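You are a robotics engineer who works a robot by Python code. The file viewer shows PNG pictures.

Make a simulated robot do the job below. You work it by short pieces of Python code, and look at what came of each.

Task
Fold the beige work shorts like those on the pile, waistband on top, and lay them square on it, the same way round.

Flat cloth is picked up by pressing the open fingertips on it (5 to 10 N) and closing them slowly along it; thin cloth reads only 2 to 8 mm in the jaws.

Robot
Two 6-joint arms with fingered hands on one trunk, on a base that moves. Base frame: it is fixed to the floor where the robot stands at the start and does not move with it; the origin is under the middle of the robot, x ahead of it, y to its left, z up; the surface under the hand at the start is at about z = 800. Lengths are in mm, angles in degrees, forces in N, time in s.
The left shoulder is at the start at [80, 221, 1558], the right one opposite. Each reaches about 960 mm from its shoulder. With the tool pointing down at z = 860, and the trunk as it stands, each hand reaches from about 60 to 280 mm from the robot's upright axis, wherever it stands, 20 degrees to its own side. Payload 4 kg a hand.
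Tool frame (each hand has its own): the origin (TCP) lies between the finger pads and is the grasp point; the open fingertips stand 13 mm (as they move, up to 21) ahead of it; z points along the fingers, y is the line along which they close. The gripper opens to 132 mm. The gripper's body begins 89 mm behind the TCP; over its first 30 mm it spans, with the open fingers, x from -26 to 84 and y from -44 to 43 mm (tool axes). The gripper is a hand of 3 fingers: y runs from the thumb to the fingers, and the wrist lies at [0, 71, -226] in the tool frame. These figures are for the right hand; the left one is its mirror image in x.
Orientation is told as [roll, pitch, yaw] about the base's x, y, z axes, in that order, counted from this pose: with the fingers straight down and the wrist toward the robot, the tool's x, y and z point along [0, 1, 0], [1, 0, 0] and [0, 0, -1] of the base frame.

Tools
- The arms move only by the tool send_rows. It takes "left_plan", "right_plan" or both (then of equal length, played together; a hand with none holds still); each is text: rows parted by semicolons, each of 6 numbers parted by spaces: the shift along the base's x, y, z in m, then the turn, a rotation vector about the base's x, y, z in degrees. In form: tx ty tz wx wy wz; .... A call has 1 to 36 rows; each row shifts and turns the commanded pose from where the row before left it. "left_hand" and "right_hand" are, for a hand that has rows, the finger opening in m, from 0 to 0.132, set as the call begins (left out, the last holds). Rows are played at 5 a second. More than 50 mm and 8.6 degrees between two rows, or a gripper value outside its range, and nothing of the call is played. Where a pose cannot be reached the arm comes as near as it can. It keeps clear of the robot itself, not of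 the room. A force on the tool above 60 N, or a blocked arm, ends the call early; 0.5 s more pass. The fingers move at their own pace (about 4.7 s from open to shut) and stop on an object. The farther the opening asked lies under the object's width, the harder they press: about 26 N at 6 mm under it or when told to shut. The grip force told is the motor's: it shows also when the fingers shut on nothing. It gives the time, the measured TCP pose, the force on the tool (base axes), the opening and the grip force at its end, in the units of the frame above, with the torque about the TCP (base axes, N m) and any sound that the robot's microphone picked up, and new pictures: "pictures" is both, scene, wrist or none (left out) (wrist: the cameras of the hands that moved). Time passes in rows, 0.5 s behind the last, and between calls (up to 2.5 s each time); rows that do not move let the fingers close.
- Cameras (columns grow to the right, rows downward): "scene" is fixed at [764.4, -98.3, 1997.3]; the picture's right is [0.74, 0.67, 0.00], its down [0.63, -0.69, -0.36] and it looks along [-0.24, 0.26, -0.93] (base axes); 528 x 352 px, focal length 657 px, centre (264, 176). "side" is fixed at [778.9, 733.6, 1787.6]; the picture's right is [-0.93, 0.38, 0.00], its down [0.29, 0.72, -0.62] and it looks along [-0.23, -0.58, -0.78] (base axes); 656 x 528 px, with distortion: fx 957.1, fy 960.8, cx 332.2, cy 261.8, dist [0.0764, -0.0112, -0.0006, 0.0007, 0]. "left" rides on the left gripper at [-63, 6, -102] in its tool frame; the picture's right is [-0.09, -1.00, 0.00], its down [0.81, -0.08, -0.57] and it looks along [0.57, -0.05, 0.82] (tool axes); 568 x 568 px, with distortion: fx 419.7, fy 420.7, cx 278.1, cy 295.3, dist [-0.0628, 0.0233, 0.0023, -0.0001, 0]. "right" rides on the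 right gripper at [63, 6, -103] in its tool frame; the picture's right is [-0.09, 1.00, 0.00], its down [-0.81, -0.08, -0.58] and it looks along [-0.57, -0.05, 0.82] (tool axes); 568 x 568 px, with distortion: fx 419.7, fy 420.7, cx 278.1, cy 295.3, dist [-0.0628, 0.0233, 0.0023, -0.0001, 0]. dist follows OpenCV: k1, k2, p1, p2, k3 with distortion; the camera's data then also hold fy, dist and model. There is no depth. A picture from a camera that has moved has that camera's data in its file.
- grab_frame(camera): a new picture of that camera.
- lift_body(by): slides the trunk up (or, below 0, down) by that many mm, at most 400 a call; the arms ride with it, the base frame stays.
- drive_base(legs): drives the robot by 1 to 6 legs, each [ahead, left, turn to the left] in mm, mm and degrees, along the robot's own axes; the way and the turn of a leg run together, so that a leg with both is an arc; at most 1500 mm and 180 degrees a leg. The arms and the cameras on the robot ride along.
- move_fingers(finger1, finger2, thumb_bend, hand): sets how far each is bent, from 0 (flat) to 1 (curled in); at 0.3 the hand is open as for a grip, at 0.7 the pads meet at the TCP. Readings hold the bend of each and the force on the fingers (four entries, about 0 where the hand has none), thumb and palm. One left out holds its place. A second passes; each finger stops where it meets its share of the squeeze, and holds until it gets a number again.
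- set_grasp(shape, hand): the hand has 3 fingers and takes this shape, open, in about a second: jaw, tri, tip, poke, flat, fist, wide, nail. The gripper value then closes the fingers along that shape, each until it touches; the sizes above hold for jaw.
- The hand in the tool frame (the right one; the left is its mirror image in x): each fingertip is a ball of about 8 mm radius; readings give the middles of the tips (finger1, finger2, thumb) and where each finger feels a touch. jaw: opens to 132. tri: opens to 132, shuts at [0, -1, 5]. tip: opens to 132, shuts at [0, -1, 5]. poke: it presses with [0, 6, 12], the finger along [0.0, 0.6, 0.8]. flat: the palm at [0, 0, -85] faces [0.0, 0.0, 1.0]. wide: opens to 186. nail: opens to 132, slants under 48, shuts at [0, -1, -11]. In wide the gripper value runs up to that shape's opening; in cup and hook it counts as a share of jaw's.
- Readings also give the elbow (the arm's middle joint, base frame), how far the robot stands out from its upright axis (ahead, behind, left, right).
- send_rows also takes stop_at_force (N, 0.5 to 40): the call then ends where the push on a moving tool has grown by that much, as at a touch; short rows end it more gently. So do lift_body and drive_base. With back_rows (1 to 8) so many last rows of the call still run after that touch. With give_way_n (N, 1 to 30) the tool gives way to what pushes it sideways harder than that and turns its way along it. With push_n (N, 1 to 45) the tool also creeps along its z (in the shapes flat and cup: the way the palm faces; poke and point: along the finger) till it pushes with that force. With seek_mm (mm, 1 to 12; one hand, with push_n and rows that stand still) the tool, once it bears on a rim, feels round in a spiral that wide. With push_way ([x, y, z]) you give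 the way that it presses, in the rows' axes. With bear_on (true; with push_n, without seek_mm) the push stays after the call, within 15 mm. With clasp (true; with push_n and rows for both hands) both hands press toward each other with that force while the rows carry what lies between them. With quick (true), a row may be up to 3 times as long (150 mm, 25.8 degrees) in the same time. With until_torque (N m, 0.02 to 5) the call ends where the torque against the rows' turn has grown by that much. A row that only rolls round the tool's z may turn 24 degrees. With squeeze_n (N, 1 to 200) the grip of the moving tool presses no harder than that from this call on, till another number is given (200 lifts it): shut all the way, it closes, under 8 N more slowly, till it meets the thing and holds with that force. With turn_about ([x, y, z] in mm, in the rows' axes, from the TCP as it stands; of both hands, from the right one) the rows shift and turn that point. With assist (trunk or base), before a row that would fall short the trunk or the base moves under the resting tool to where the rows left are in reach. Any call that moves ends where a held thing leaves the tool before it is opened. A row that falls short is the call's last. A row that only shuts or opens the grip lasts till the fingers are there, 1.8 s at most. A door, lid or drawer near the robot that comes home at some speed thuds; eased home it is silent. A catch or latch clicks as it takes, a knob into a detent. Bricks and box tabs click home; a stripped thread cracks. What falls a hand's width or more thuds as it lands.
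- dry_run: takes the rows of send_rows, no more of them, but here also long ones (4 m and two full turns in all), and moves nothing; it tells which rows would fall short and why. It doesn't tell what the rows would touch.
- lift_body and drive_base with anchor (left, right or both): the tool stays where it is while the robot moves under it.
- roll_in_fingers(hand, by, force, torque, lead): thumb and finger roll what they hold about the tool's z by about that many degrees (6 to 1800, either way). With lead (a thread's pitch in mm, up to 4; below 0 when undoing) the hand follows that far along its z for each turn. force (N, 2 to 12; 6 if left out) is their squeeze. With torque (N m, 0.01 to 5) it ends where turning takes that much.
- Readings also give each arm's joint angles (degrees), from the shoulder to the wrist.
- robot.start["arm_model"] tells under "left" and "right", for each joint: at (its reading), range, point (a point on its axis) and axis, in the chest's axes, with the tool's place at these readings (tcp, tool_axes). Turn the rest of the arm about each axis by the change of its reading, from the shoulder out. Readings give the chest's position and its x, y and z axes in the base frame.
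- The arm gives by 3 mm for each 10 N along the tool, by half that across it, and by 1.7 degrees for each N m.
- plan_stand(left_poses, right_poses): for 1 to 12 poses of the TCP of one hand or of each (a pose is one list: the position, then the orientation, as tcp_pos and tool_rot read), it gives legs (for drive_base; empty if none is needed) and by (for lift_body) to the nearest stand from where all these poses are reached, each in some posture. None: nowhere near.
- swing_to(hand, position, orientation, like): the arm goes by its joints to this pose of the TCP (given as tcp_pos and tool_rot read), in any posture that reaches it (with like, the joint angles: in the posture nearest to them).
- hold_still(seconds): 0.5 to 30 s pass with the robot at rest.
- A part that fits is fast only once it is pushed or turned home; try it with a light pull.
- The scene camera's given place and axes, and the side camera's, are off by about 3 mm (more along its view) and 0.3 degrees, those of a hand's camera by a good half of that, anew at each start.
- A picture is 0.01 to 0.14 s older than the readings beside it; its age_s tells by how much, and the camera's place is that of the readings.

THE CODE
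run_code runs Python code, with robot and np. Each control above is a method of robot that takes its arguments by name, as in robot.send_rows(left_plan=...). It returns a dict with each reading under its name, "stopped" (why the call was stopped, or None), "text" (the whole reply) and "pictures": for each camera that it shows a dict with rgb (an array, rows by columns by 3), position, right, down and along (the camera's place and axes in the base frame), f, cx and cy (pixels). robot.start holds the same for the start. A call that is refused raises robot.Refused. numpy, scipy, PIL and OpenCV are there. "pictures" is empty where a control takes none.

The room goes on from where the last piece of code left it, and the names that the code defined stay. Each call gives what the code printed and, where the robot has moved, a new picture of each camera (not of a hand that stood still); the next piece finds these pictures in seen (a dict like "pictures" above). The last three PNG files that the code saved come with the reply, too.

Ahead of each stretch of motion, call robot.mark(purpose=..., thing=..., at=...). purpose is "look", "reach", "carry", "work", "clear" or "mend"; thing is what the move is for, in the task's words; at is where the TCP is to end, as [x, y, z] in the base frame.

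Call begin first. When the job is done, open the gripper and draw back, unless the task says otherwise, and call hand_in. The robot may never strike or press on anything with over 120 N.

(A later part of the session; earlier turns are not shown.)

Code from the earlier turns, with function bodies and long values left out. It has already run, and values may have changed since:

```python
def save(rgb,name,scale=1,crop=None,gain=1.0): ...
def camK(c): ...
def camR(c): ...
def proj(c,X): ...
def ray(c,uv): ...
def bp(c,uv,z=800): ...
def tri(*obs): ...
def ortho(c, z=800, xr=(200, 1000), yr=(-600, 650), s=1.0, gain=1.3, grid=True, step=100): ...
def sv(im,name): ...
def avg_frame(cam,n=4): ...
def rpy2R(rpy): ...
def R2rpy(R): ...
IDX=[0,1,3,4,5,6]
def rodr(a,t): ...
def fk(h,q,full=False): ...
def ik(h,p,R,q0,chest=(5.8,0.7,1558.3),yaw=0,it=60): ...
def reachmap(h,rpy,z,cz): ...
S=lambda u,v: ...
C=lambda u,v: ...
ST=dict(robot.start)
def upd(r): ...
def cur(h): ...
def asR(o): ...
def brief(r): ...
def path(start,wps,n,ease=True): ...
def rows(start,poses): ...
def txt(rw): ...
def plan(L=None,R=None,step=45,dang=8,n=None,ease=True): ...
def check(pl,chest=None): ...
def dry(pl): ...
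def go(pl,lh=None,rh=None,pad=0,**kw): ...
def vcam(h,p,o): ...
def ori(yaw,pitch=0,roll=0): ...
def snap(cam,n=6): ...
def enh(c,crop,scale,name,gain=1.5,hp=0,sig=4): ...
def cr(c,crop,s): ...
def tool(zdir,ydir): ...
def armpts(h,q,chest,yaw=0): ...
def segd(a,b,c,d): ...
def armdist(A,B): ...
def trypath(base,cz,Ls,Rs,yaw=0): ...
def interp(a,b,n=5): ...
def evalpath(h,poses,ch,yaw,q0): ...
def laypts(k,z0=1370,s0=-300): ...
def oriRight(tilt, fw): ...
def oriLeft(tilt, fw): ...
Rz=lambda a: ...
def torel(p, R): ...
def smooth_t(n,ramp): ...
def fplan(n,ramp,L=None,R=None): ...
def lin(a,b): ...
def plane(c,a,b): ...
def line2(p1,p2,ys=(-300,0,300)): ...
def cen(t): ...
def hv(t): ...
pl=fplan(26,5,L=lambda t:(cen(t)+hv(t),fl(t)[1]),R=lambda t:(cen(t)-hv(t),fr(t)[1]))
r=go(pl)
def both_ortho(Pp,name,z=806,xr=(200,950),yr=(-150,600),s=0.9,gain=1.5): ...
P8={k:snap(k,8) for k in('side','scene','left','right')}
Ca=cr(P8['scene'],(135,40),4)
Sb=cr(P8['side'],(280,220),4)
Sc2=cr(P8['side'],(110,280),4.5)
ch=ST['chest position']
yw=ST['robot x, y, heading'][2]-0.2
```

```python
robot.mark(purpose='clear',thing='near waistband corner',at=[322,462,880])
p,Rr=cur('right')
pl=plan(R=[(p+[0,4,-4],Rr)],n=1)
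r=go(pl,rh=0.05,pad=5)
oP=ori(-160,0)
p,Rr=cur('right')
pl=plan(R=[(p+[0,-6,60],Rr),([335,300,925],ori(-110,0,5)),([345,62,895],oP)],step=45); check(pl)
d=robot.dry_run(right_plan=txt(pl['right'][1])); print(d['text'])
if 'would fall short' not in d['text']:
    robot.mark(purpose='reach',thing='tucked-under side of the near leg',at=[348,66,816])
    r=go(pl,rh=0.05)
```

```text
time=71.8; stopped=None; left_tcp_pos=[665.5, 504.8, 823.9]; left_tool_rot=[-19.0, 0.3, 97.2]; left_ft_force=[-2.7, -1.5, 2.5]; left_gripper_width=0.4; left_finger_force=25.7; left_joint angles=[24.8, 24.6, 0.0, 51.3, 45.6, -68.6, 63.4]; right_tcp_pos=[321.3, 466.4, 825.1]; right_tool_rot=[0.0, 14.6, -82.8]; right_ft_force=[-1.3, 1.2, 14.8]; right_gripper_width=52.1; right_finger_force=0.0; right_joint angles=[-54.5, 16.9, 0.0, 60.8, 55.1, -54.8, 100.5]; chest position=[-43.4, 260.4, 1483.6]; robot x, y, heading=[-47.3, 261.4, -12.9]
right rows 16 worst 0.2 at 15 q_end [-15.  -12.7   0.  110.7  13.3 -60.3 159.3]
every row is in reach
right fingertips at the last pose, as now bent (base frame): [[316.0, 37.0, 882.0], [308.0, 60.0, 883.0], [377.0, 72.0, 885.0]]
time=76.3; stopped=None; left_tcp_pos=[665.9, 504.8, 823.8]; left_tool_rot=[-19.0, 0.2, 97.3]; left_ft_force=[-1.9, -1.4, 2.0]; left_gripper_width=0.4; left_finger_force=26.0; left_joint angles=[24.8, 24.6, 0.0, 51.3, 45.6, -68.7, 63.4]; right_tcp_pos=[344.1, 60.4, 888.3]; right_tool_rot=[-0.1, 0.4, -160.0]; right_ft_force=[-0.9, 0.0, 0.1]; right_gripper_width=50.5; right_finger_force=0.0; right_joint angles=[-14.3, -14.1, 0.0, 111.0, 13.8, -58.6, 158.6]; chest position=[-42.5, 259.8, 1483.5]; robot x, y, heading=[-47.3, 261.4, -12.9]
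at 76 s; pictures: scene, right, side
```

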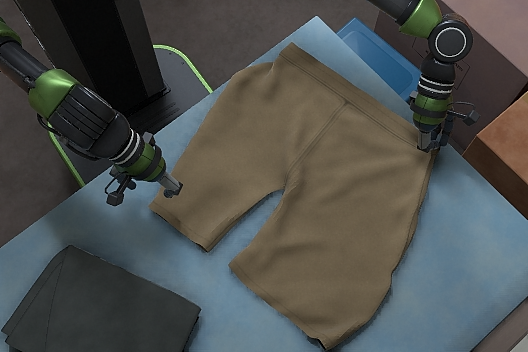

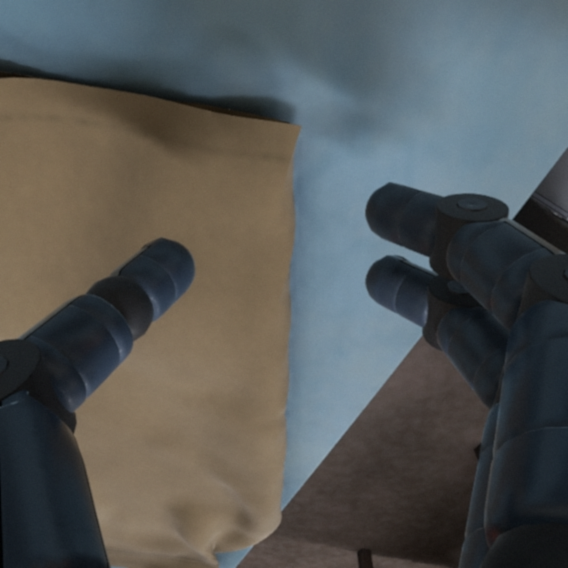

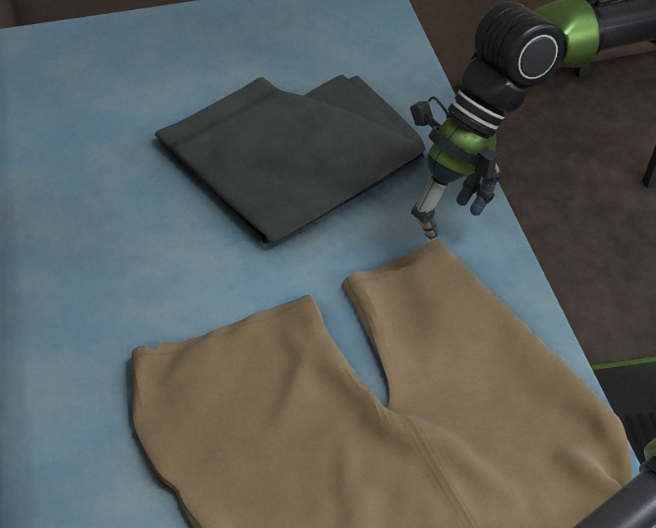

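```python
c=seen['right']
print(tri((c,(300,126)),Sb(632,76)),[bp(c,uv,815) for uv in [(300,126),(294,200),(289,350),(280,520)]])
oP=ori(-163,0)
pl=plan(R=[([346,68,835],oP)],step=25); r=go(pl)
pl=plan(R=[([346,68,812],oP)],step=4,ease=False); r=go(pl,stop_at_force=5); print(r['right_fingertips'],r['right_finger forces'],r.get('right_touch'))
```

```text
(array([343.2,  35.1, 819.5]), [3.555425094182036, 1.0863793419415617]) [array([341.5,  36.6, 815. ]), array([335.1,  67.8, 815. ]), array([313.3, 154.6, 815. ]), array([268.7, 342.2, 815. ])]
time=77.6; stopped=None; left_tcp_pos=[665.9, 504.8, 823.8]; left_tool_rot=[-19.0, 0.2, 97.3]; left_ft_force=[-1.6, -1.2, 2.0]; left_gripper_width=0.4; left_finger_force=25.9; left_joint angles=[24.8, 24.6, 0.0, 51.3, 45.6, -68.7, 63.4]; right_tcp_pos=[346.3, 68.1, 834.9]; right_tool_rot=[-0.1, 0.1, -162.9]; right_ft_force=[-0.5, -0.1, 0.1]; right_gripper_width=50.5; right_finger_force=0.0; right_joint angles=[-16.5, -13.1, 0.0, 101.3, 11.2, -49.3, 162.6]; chest position=[-42.5, 259.7, 1483.5]; robot x, y, heading=[-47.3, 261.4, -12.9]
time=79.5; stopped=stopped in row 6 (right hand): the force on the tool changed by as much as was asked; the commanded pose now lies on the row's line, as far along as the tool got; left_tcp_pos=[666.1, 504.4, 824.8]; left_tool_rot=[-19.0, 0.2, 97.2]; left_ft_force=[-2.1, -1.8, 1.7]; left_gripper_width=0.4; left_finger_force=26.0; left_joint angles=[24.8, 24.5, 0.0, 51.6, 45.5, -68.8, 63.6]; right_tcp_pos=[346.8, 68.0, 818.5]; right_tool_rot=[0.0, 0.4, -162.9]; right_ft_force=[-0.6, 0.1, 2.1]; right_gripper_width=50.5; right_finger_force=0.0; right_joint angles=[-16.5, -12.8, 0.0, 98.2, 11.9, -46.3, 161.6]; chest position=[-42.4, 259.7, 1483.4]; robot x, y, heading=[-47.3, 261.4, -12.9]
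[[11.7, 32.8, 5.0], [-11.5, 33.8, 4.9], [0.2, -34.7, 3.5]] [0.0, 0.0, 0.1, 0.0, 0.0, 0.1] None
at 79 s; pictures: scene, right, side
```

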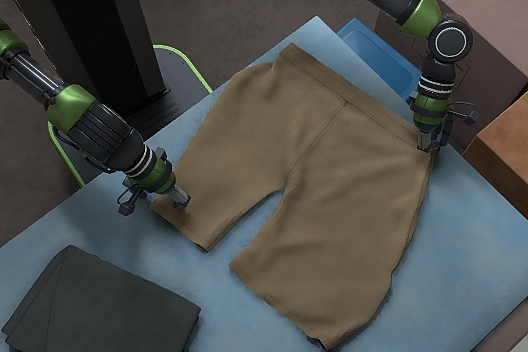

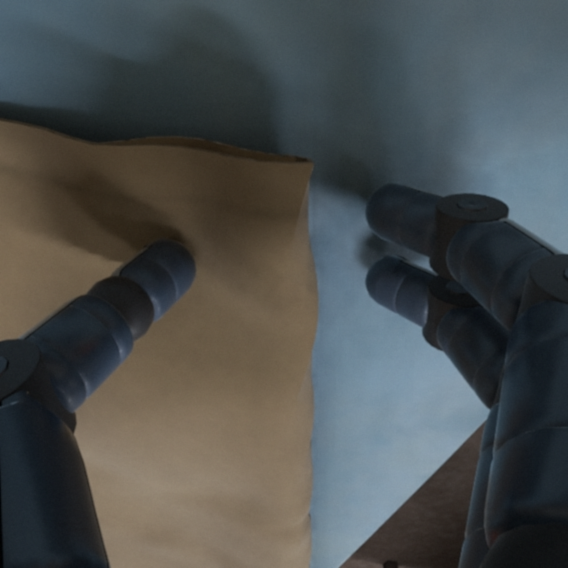

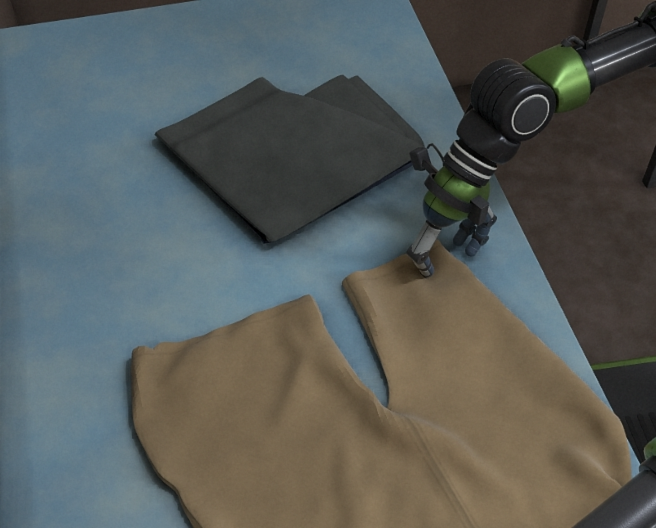

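```python
r=upd(robot.send_rows(right_plan=txt(np.zeros((2,6))),push_n=6)); brief(r)
r=upd(robot.send_rows(right_plan=txt(np.zeros((10,6))),right_hand=0.0,push_n=6)); brief(r); print(r['right_fingertips'])
robot.mark(purpose='work',thing='near leg: turn the tucked flap out',at=[375,100,950])
pl=plan(R=[([350,72,860],oP),([372,100,950],ori(-155,0))],step=25); check(pl)
r=go(pl,pad=2); print(r['right_fingertips'])
```

```text
time=80.1; stopped=None; left_tcp_pos=[665.5, 504.9, 824.7]; left_tool_rot=[-19.0, 0.3, 97.3]; left_ft_force=[-2.0, -1.3, 1.8]; left_gripper_width=0.4; left_finger_force=26.0; left_joint angles=[24.8, 24.5, 0.0, 51.6, 45.5, -68.8, 63.5]; right_tcp_pos=[346.6, 68.1, 818.5]; right_tool_rot=[0.2, 0.2, -162.9]; right_ft_force=[-1.3, 0.0, 4.9]; right_gripper_width=49.8; right_finger_force=0.1; right_joint angles=[-16.7, -12.7, 0.0, 98.1, 11.4, -46.4, 162.0]; chest position=[-42.9, 259.8, 1483.5]; robot x, y, heading=[-47.3, 261.4, -12.9]
time=84.9; stopped=None; left_tcp_pos=[665.5, 505.0, 824.6]; left_tool_rot=[-19.0, 0.3, 97.2]; left_ft_force=[-2.0, -1.7, 1.8]; left_gripper_width=0.4; left_finger_force=26.4; left_joint angles=[24.8, 24.5, 0.0, 51.6, 45.5, -68.8, 63.5]; right_tcp_pos=[346.9, 68.4, 817.8]; right_tool_rot=[0.2, 0.2, -162.9]; right_ft_force=[0.8, 0.7, 6.2]; right_gripper_width=6.1; right_finger_force=26.7; right_joint angles=[-16.7, -12.7, 0.0, 98.0, 11.4, -46.3, 162.0]; chest position=[-42.9, 260.0, 1483.5]; robot x, y, heading=[-47.3, 261.4, -12.9]
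[[12.1, 1.0, 5.0], [-11.6, 0.6, 4.0], [0.2, -17.0, 1.5]]
right rows 8 worst 0.1 at 0 q_end [-20.5  -6.9   0.  114.5  12.  -69.6 162.2]
time=87.1; stopped=None; left_tcp_pos=[665.8, 505.0, 824.5]; left_tool_rot=[-19.0, 0.3, 97.3]; left_ft_force=[-2.1, -1.6, 1.8]; left_gripper_width=0.4; left_finger_force=25.9; left_joint angles=[24.8, 24.4, 0.0, 51.8, 45.5, -68.9, 63.6]; right_tcp_pos=[371.6, 100.0, 947.3]; right_tool_rot=[0.2, -0.3, -155.1]; right_ft_force=[-0.5, 0.5, -1.1]; right_gripper_width=5.7; right_finger_force=26.2; right_joint angles=[-20.5, -7.8, 0.0, 115.4, 11.3, -69.4, 162.6]; chest position=[-42.1, 259.9, 1483.5]; robot x, y, heading=[-47.3, 261.4, -12.9]
[[12.1, 1.0, 5.0], [-12.4, 0.3, 3.7], [-0.2, -16.8, 2.0]]
at 87 s; pictures: scene, right, side
```

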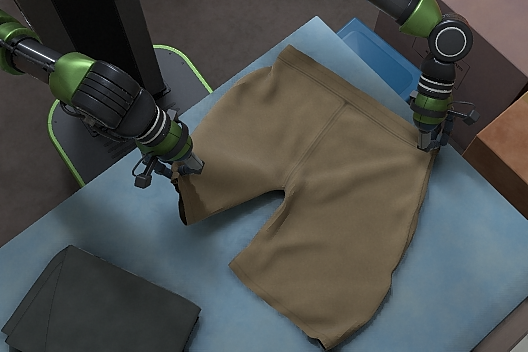

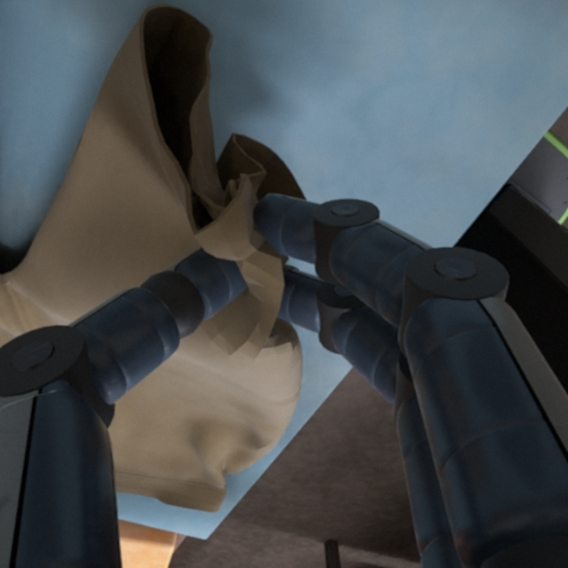

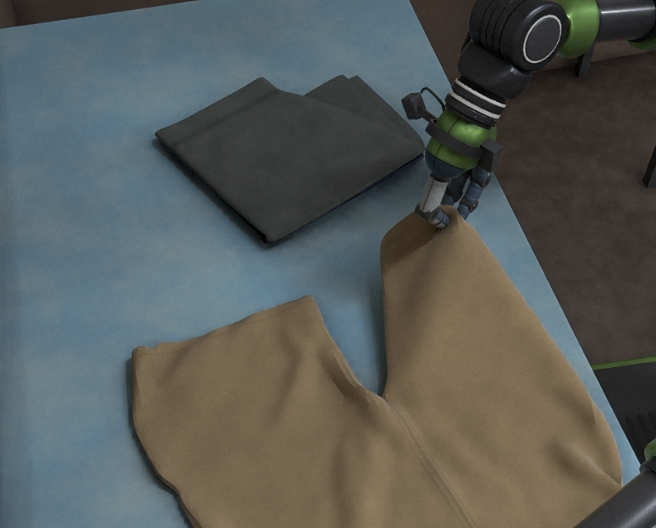

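```python
P9={k:snap(k,6) for k in('side','scene','right')}
enh(P9['right'],(60,0,360,380),3.4,'a.png',2.2,hp=2)
enh(P9['scene'],(140,120,300,260),8,'b.png',2.0,hp=1,sig=3)
```

```text
at 87 s; pictures: a.png, b.png
```

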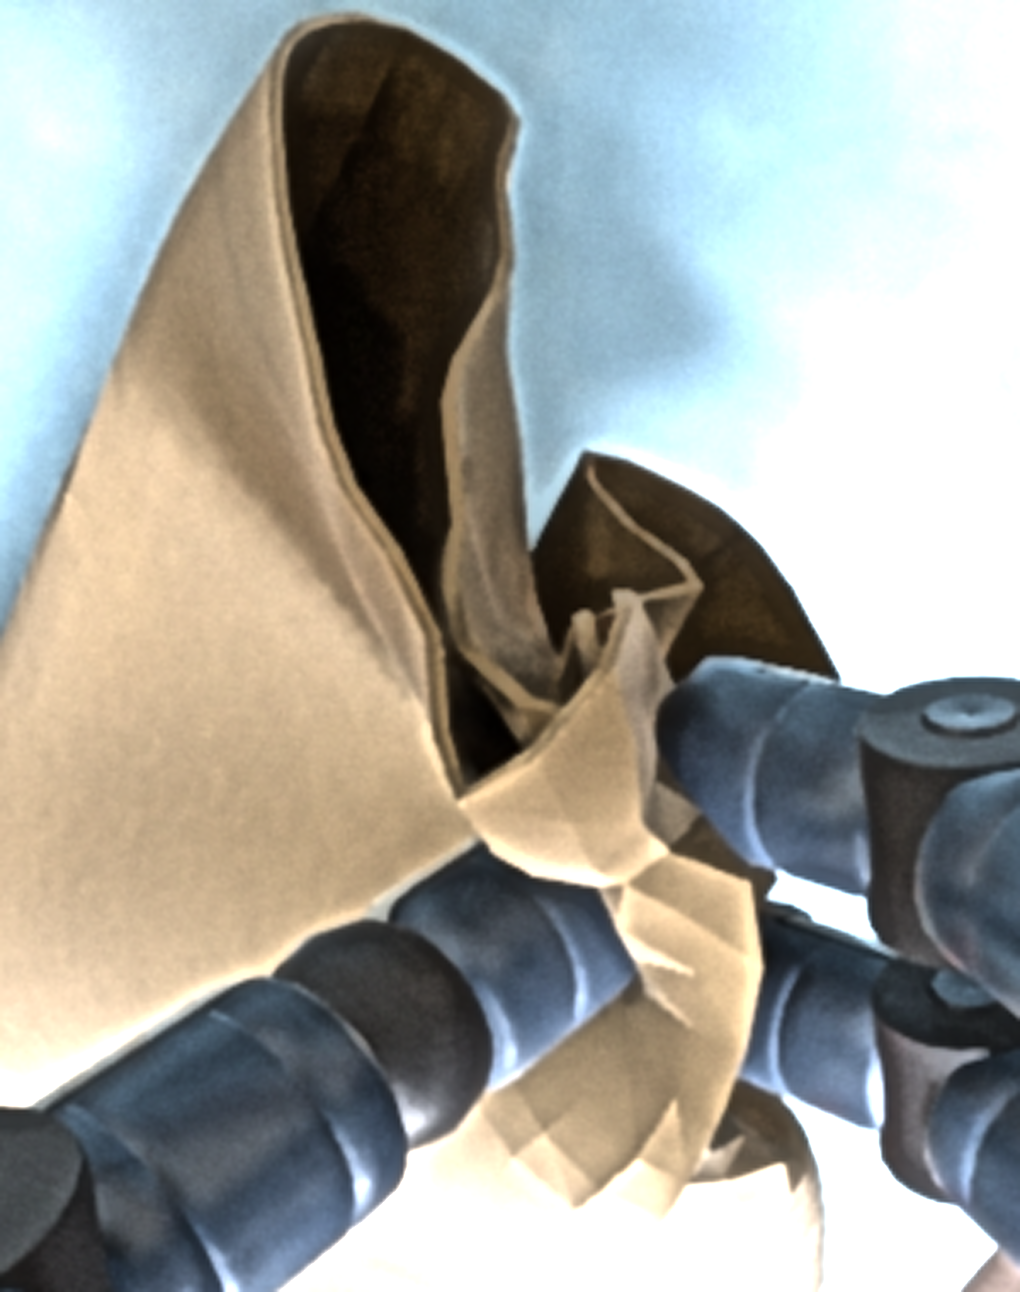

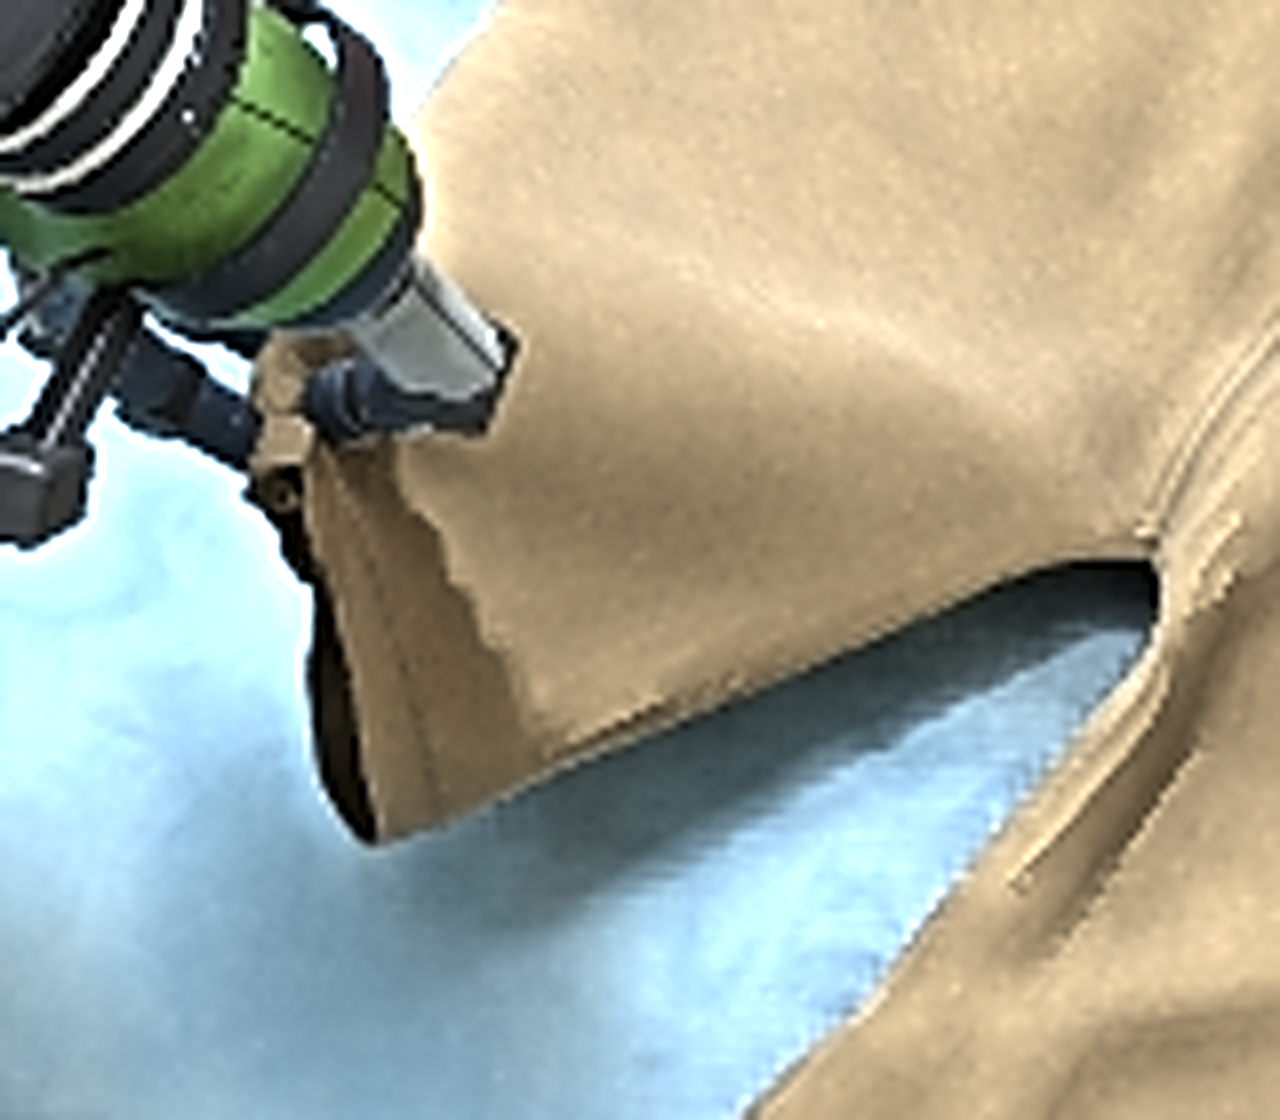

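```python
Ra=cr(P9['right'],(60,0),3.4); Cb=cr(P9['scene'],(140,120),8)
print('inner tip',tri(Ra(310,25),Cb(372,843)),tri(Ra(518,120),Cb(312,700)))
print('inner tip side',tri(Ra(285,50),(P9['side'],(382,243))))
p0=cur('right')[0]
for uv in [(590,455),(700,585),(740,530),(830,670),(535,550)]:
    c,p=Ra(*uv); print(uv,[(bp(c,p,z),round(np.linalg.norm(bp(c,p,z)-p0))) for z in (900,870,840,810)])
for X in ([372,80,850],[360,110,840],[350,150,820]): print(X,(proj(P9['scene'],X)-[140,120])*8)
```

```text
inner tip (array([434.5,  55.7, 876. ]), [4.023126082284127, 0.7202972191671179]) (array([409.8,  60.2, 905.5]), [24.518056405527965, 3.9893974539911636])
inner tip side (array([436.6,  57.1, 876.9]), [1.8317635895424516, 0.4639641063050951])
(590, 455) [(array([394.5,  80.5, 900. ]), 56), (array([394.8,  88.3, 870. ]), 82), (array([395.1,  96.1, 840. ]), 110), (array([395.4, 103.8, 810. ]), 139)]
(700, 585) [(array([379.5,  89.7, 900. ]), 49), (array([376.8,  99.3, 870. ]), 77), (array([374.1, 108.9, 840. ]), 108), (array([371.5, 118.5, 810. ]), 139)]
(740, 530) [(array([377.4,  82.7, 900. ]), 51), (array([374.3,  90.9, 870. ]), 78), (array([371.3,  99.1, 840. ]), 107), (array([368.2, 107.3, 810. ]), 138)]
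(830, 670) [(array([362.8,  94. , 900. ]), 48), (array([356.8, 104.4, 870. ]), 79), (array([350.8, 114.9, 840. ]), 110), (array([344.8, 125.4, 810. ]), 142)]
(535, 550) [(array([397.2,  91.8, 900. ]), 54), (array([398.1, 101.9, 870. ]), 82), (array([398.9, 111.9, 840. ]), 111), (array([399.8, 122. , 810. ]), 142)]
[372, 80, 850] [259.1 625.6]
[360, 110, 840] [319.6 517.7]
[350, 150, 820] [417.9 405. ]
at 87 s; pictures: none, as the robot has not moved
```

```python
oP=ori(-158,0)
pl=plan(R=[([340,88,915],oP),([372,80,888],oP),([415,68,858],oP),([436,62,840],oP)],step=18); check(pl)
r=go(pl); print(r['right_fingertips'])
```

```text
right rows 13 worst 0.4 at 7 q_end [-14.3   1.5   0.   87.2  16.8 -52.  153.3]
time=90.4; stopped=None; left_tcp_pos=[665.7, 505.1, 824.6]; left_tool_rot=[-19.0, 0.3, 97.3]; left_ft_force=[-2.0, -1.7, 1.7]; left_gripper_width=0.4; left_finger_force=26.0; left_joint angles=[24.9, 24.4, 0.0, 51.8, 45.5, -68.9, 63.6]; right_tcp_pos=[435.9, 62.0, 840.5]; right_tool_rot=[-0.2, 0.2, -158.0]; right_ft_force=[-0.9, 0.5, 0.7]; right_gripper_width=5.7; right_finger_force=25.3; right_joint angles=[-13.7, 0.5, 0.0, 88.8, 17.1, -52.2, 153.3]; chest position=[-42.0, 259.8, 1483.5]; robot x, y, heading=[-47.3, 261.4, -12.9]
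[[12.1, 1.0, 5.0], [-12.4, 0.3, 3.7], [-0.2, -16.8, 2.0]]
at 90 s; pictures: scene, right, side
```

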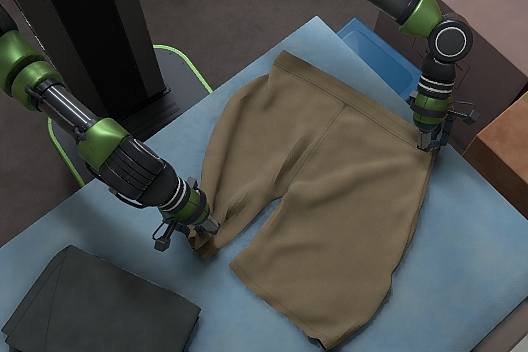

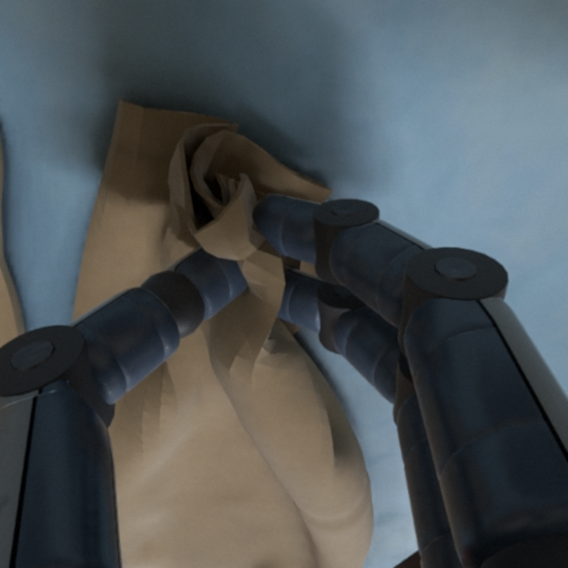

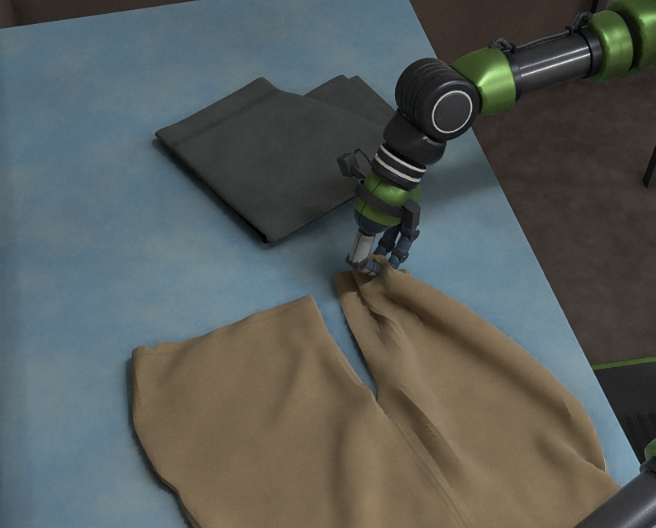

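```python
robot.mark(purpose='reach',thing='outer hem corner of the near leg',at=[415,62,816])
p,Rr=cur('right')
r=upd(robot.send_rows(right_plan=txt(np.zeros((4,6))),right_hand=0.045))
pl=plan(R=[(p+[-6,0,30],Rr),([408,55,890],ori(-150,0))],step=20); r=go(pl,pad=1)
P10={k:snap(k,6) for k in('side','scene','right')}
enh(P10['right'],(60,40,460,568),2.5,'a.png',2.0,hp=2)
enh(P10['side'],(300,220,656,528),3.6,'b.png',1.6,hp=2)
```

```text
time=93.4; stopped=None; left_tcp_pos=[665.7, 505.0, 824.6]; left_tool_rot=[-19.0, 0.3, 97.3]; left_ft_force=[-1.9, -1.6, 1.9]; left_gripper_width=0.4; left_finger_force=26.0; left_joint angles=[24.9, 24.4, 0.0, 51.8, 45.5, -68.9, 63.6]; right_tcp_pos=[408.2, 54.6, 890.0]; right_tool_rot=[0.3, -0.1, -150.1]; right_ft_force=[0.2, -0.1, 0.6]; right_gripper_width=45.2; right_finger_force=0.1; right_joint angles=[-11.6, -3.4, 0.0, 101.3, 21.3, -63.7, 145.4]; chest position=[-42.2, 259.7, 1483.5]; robot x, y, heading=[-47.3, 261.4, -12.9]
at 94 s; pictures: scene, right, side, a.png, b.png
```

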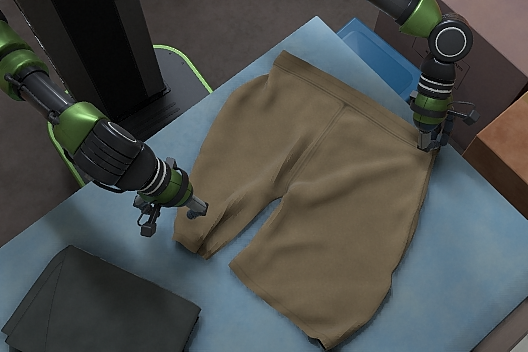

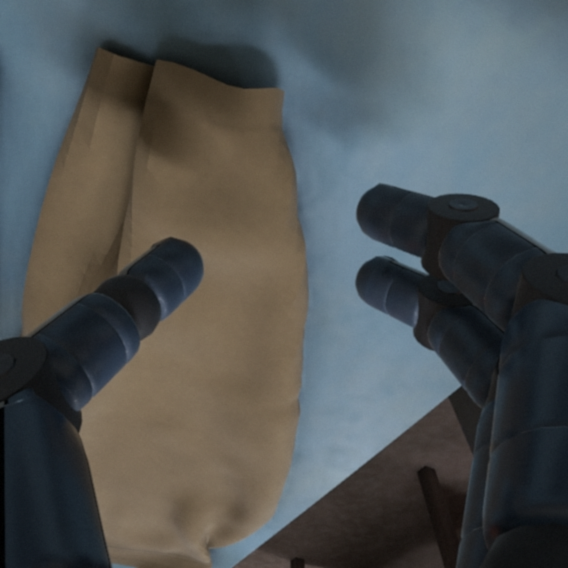

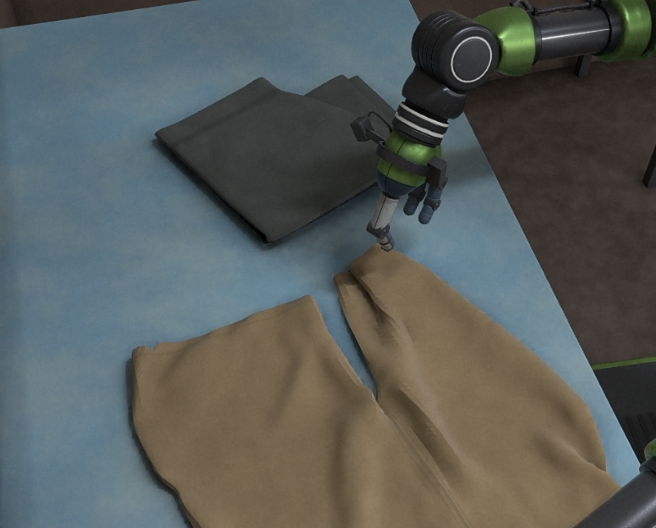

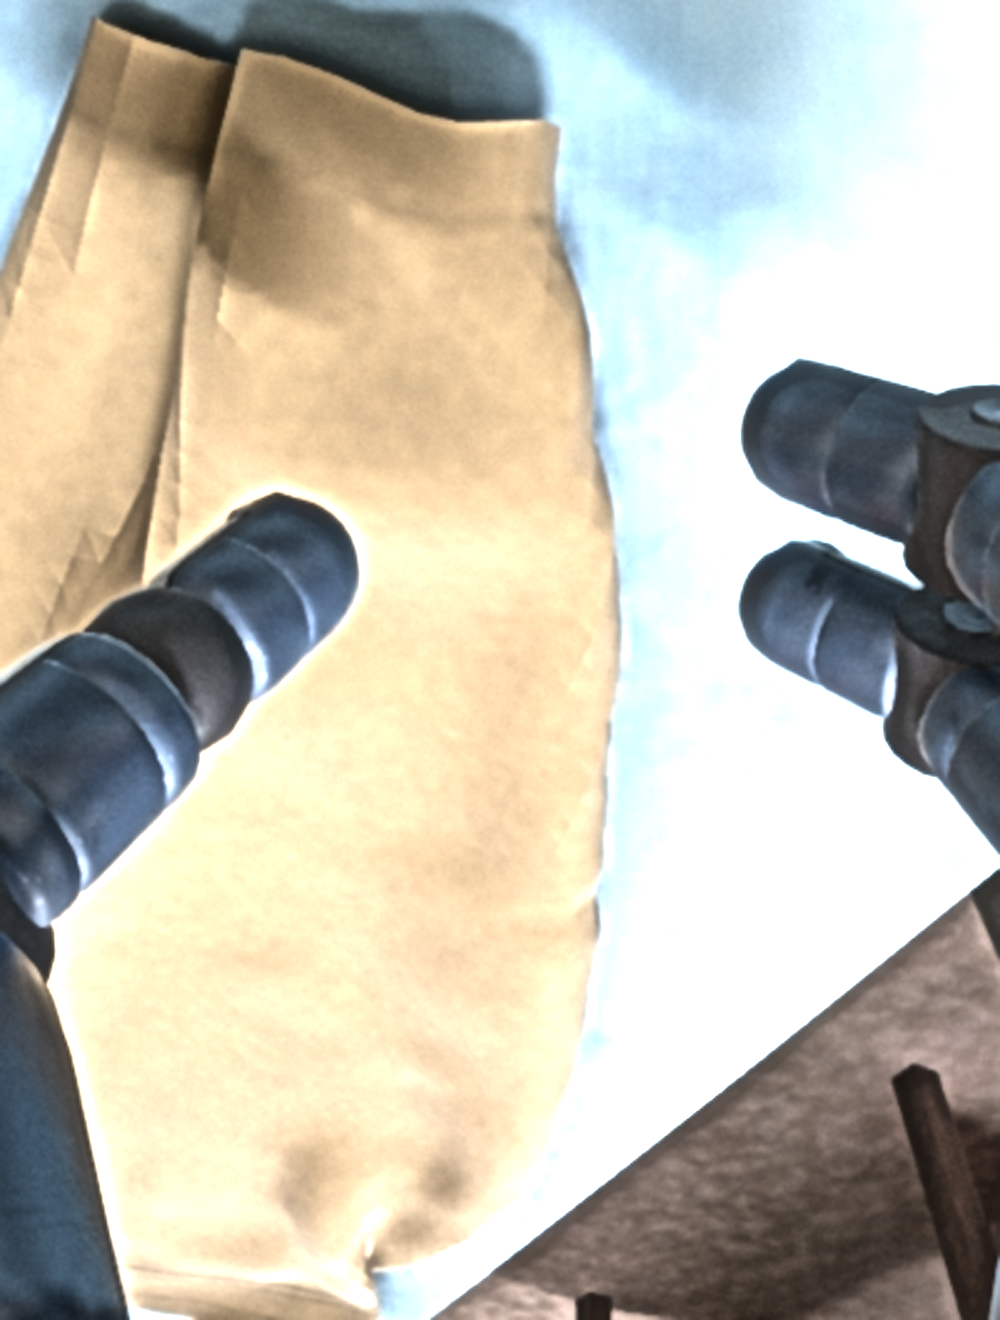

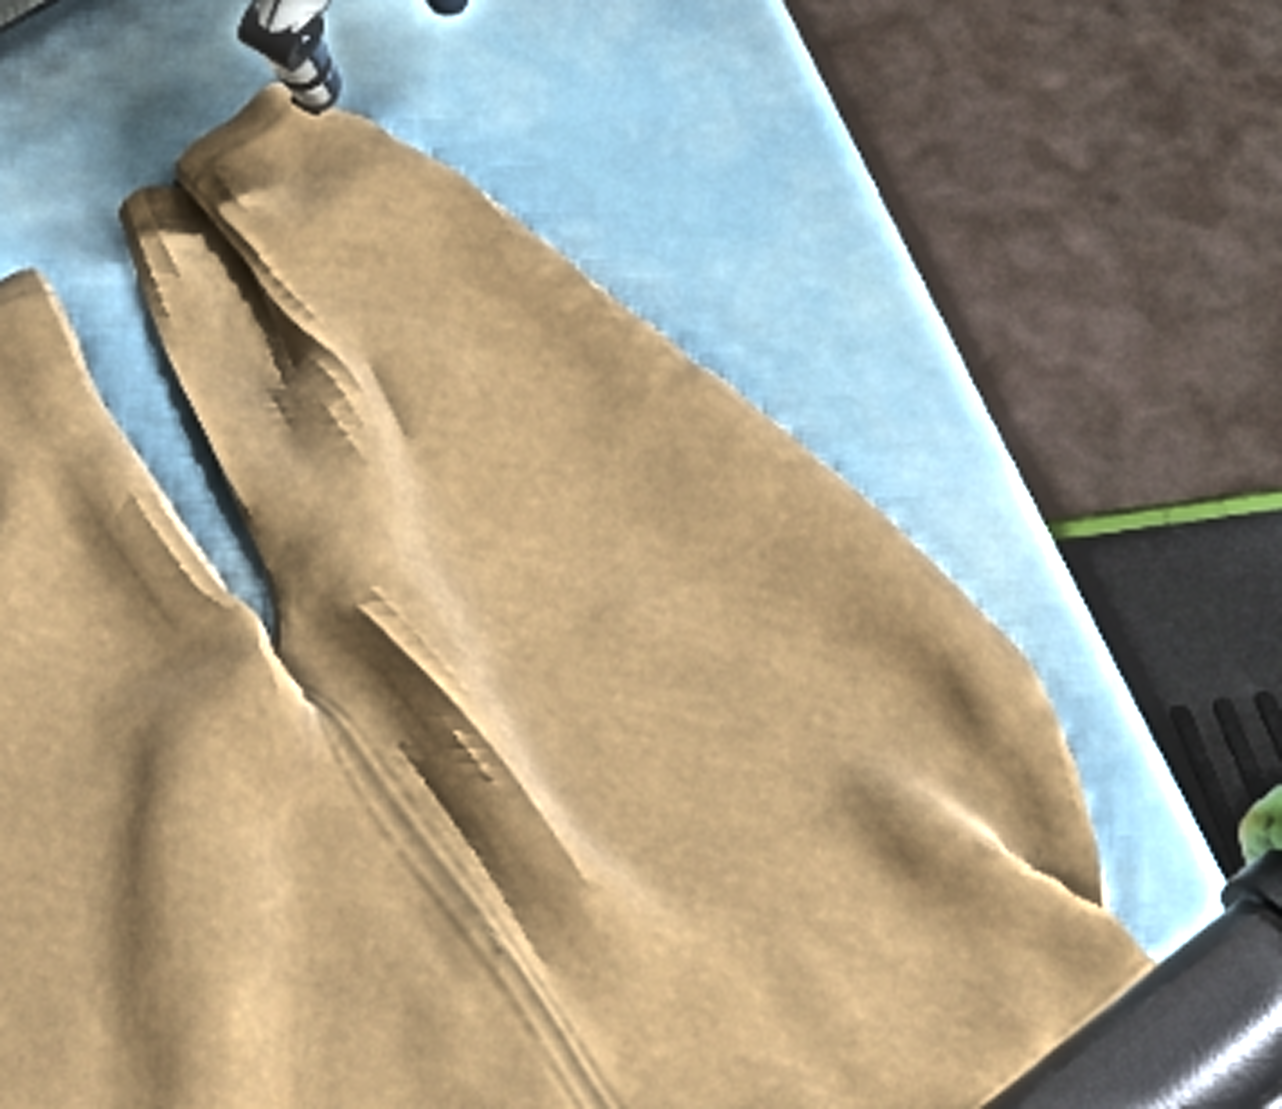

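```python
P10['scene']=snap('scene',16)
enh(P10['scene'],(160,195,250,275),13,'a.png',2.6,hp=0)
Ra=cr(P10['right'],(60,40),2.5); Sb=cr(P10['side'],(300,220),3.6)
print('outer',tri(Ra(558,125),Sb(283,87)))
print('pleat',tri(Ra(242,50),Sb(178,168)))
print('inner',tri(Ra(100,20),Sb(122,205)))
for uv in [(590,330),(618,600),(598,900),(555,1130),(375,1270)]:
    c,p=Ra(*uv); print(uv,bp(c,p,812))
sv(np.hstack([ortho(P10[k],z=815,xr=(200,700),yr=(-30,560),s=1.15,gain=1.6) for k in('scene','side')]),'b.png')
```

```text
outer (array([422.7,  19.5, 827.5]), [2.30436457615693, 0.6558023419450205])
pleat (array([469.2,  31.1, 815.9]), [0.696875906348188, 0.21712118370630057])
inner (array([492.1,  36.2, 811.2]), [3.5165987398626624, 0.9123505530064053])
(590, 330) [401.6  49.8 812. ]
(618, 600) [371.7  98.1 812. ]
(598, 900) [335.3 181.4 812. ]
(555, 1130) [299.9 283.9 812. ]
(375, 1270) [320.4 399.2 812. ]
at 94 s; pictures: a.png, b.png
```

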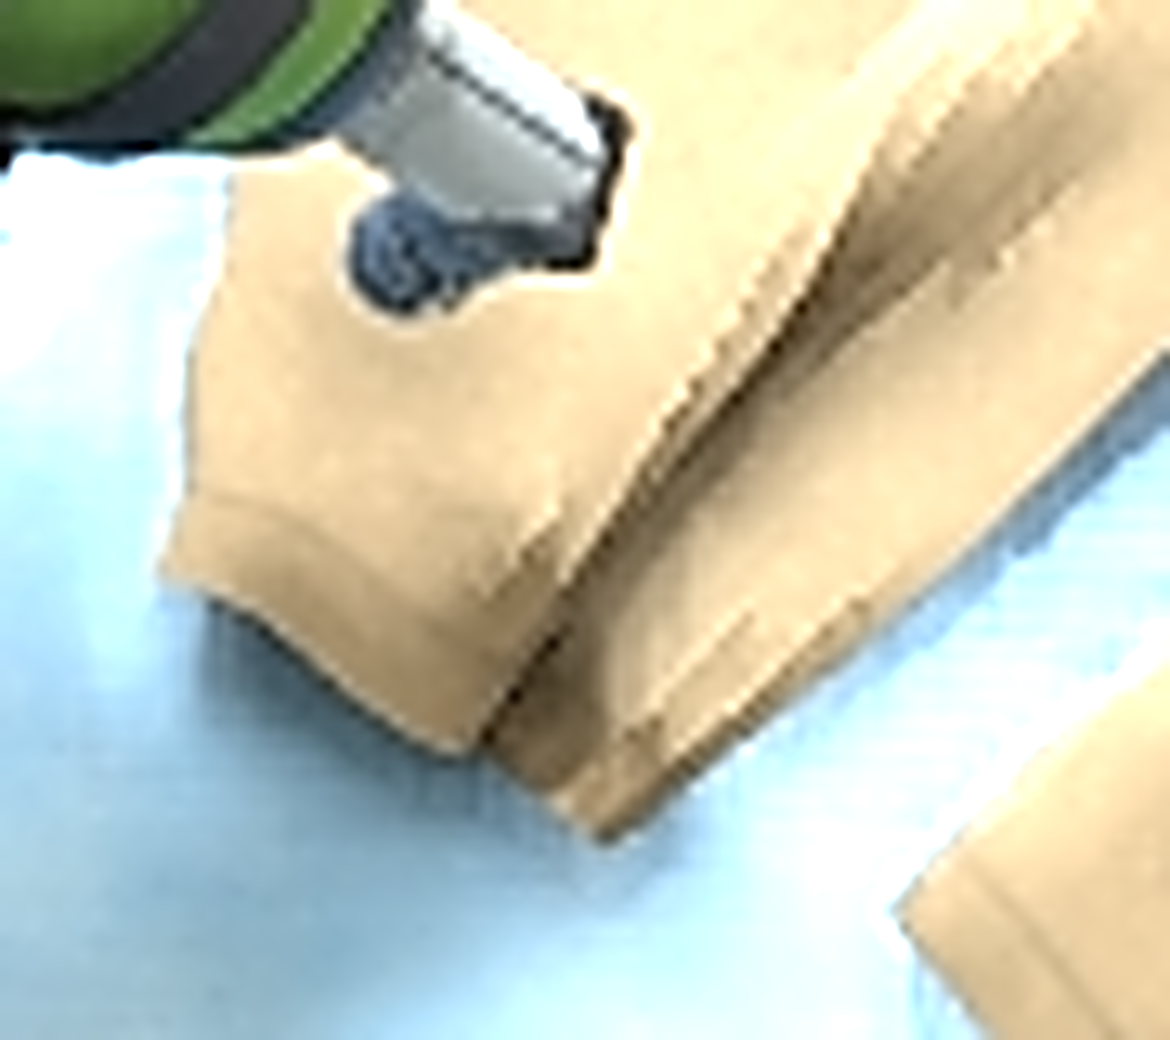

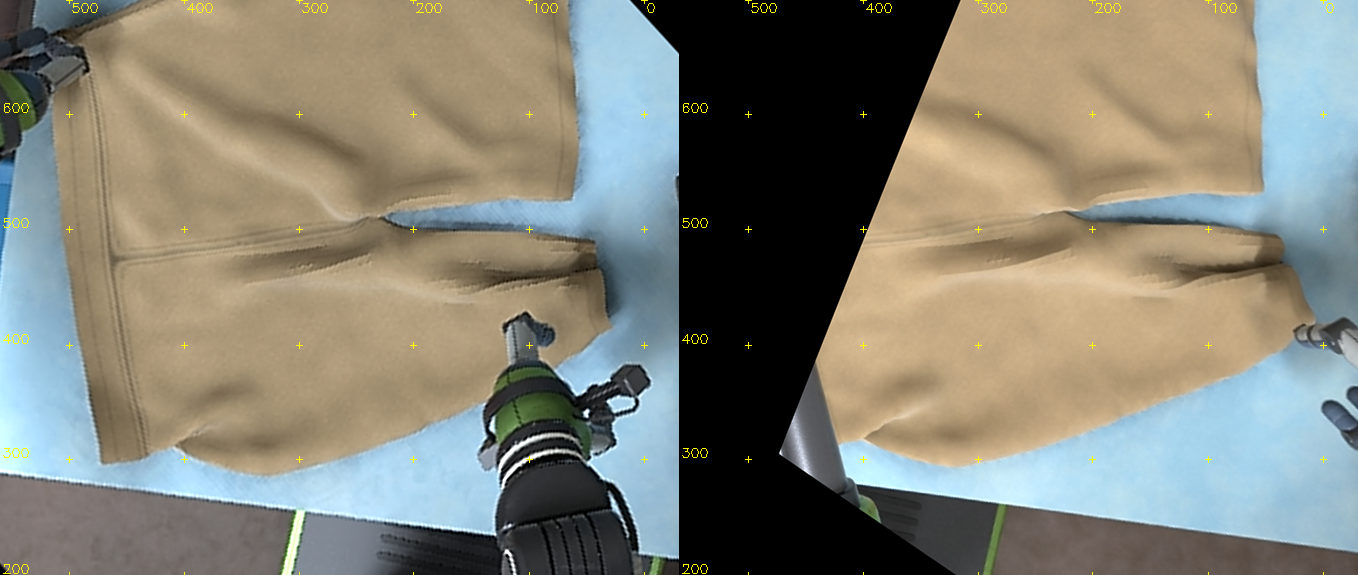

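```python
oP=ori(-150,0)
pl=plan(R=[([410,42,836],oP)],step=25); r=go(pl)
pl=plan(R=[([410,42,812],oP)],step=4,ease=False); r=go(pl,stop_at_force=5); print(r['right_fingertips'],r['right_finger forces'],r.get('right_touch'))
c=snap('right',6); enh(c,(100,80,420,360),4,'a.png',2.4,hp=2)
```

```text
time=94.9; stopped=None; left_tcp_pos=[665.7, 505.0, 824.6]; left_tool_rot=[-19.0, 0.2, 97.3]; left_ft_force=[-2.1, -1.6, 1.7]; left_gripper_width=0.4; left_finger_force=26.3; left_joint angles=[24.9, 24.4, 0.0, 51.8, 45.5, -68.9, 63.6]; right_tcp_pos=[410.0, 42.0, 836.7]; right_tool_rot=[-0.3, -0.3, -150.1]; right_ft_force=[-0.8, -0.1, 0.3]; right_gripper_width=45.2; right_finger_force=0.0; right_joint angles=[-9.4, -2.3, 0.0, 91.4, 24.8, -56.8, 139.3]; chest position=[-42.1, 259.7, 1483.5]; robot x, y, heading=[-47.3, 261.4, -12.9]
time=97.0; stopped=stopped in row 7 (right hand): the force on the tool changed by as much as was asked; the commanded pose now lies on the row's line, as far along as the tool got; left_tcp_pos=[665.8, 504.6, 825.6]; left_tool_rot=[-19.0, 0.2, 97.2]; left_ft_force=[-1.8, -1.3, 1.6]; left_gripper_width=0.4; left_finger_force=25.9; left_joint angles=[24.8, 24.3, 0.0, 52.1, 45.4, -69.0, 63.8]; right_tcp_pos=[410.5, 42.4, 820.2]; right_tool_rot=[0.1, 0.5, -150.2]; right_ft_force=[-0.5, -0.5, 3.6]; right_gripper_width=44.8; right_finger_force=0.1; right_joint angles=[-9.4, -2.4, 0.0, 88.5, 26.2, -53.3, 137.3]; chest position=[-42.2, 259.6, 1483.4]; robot x, y, heading=[-47.3, 261.4, -12.9]
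[[11.9, 30.9, 4.8], [-12.0, 30.6, 5.4], [0.5, -31.2, 3.9]] [0.1, 0.0, 0.1, 0.0, 0.0, 0.0] None
at 97 s; pictures: scene, right, side, a.png
```

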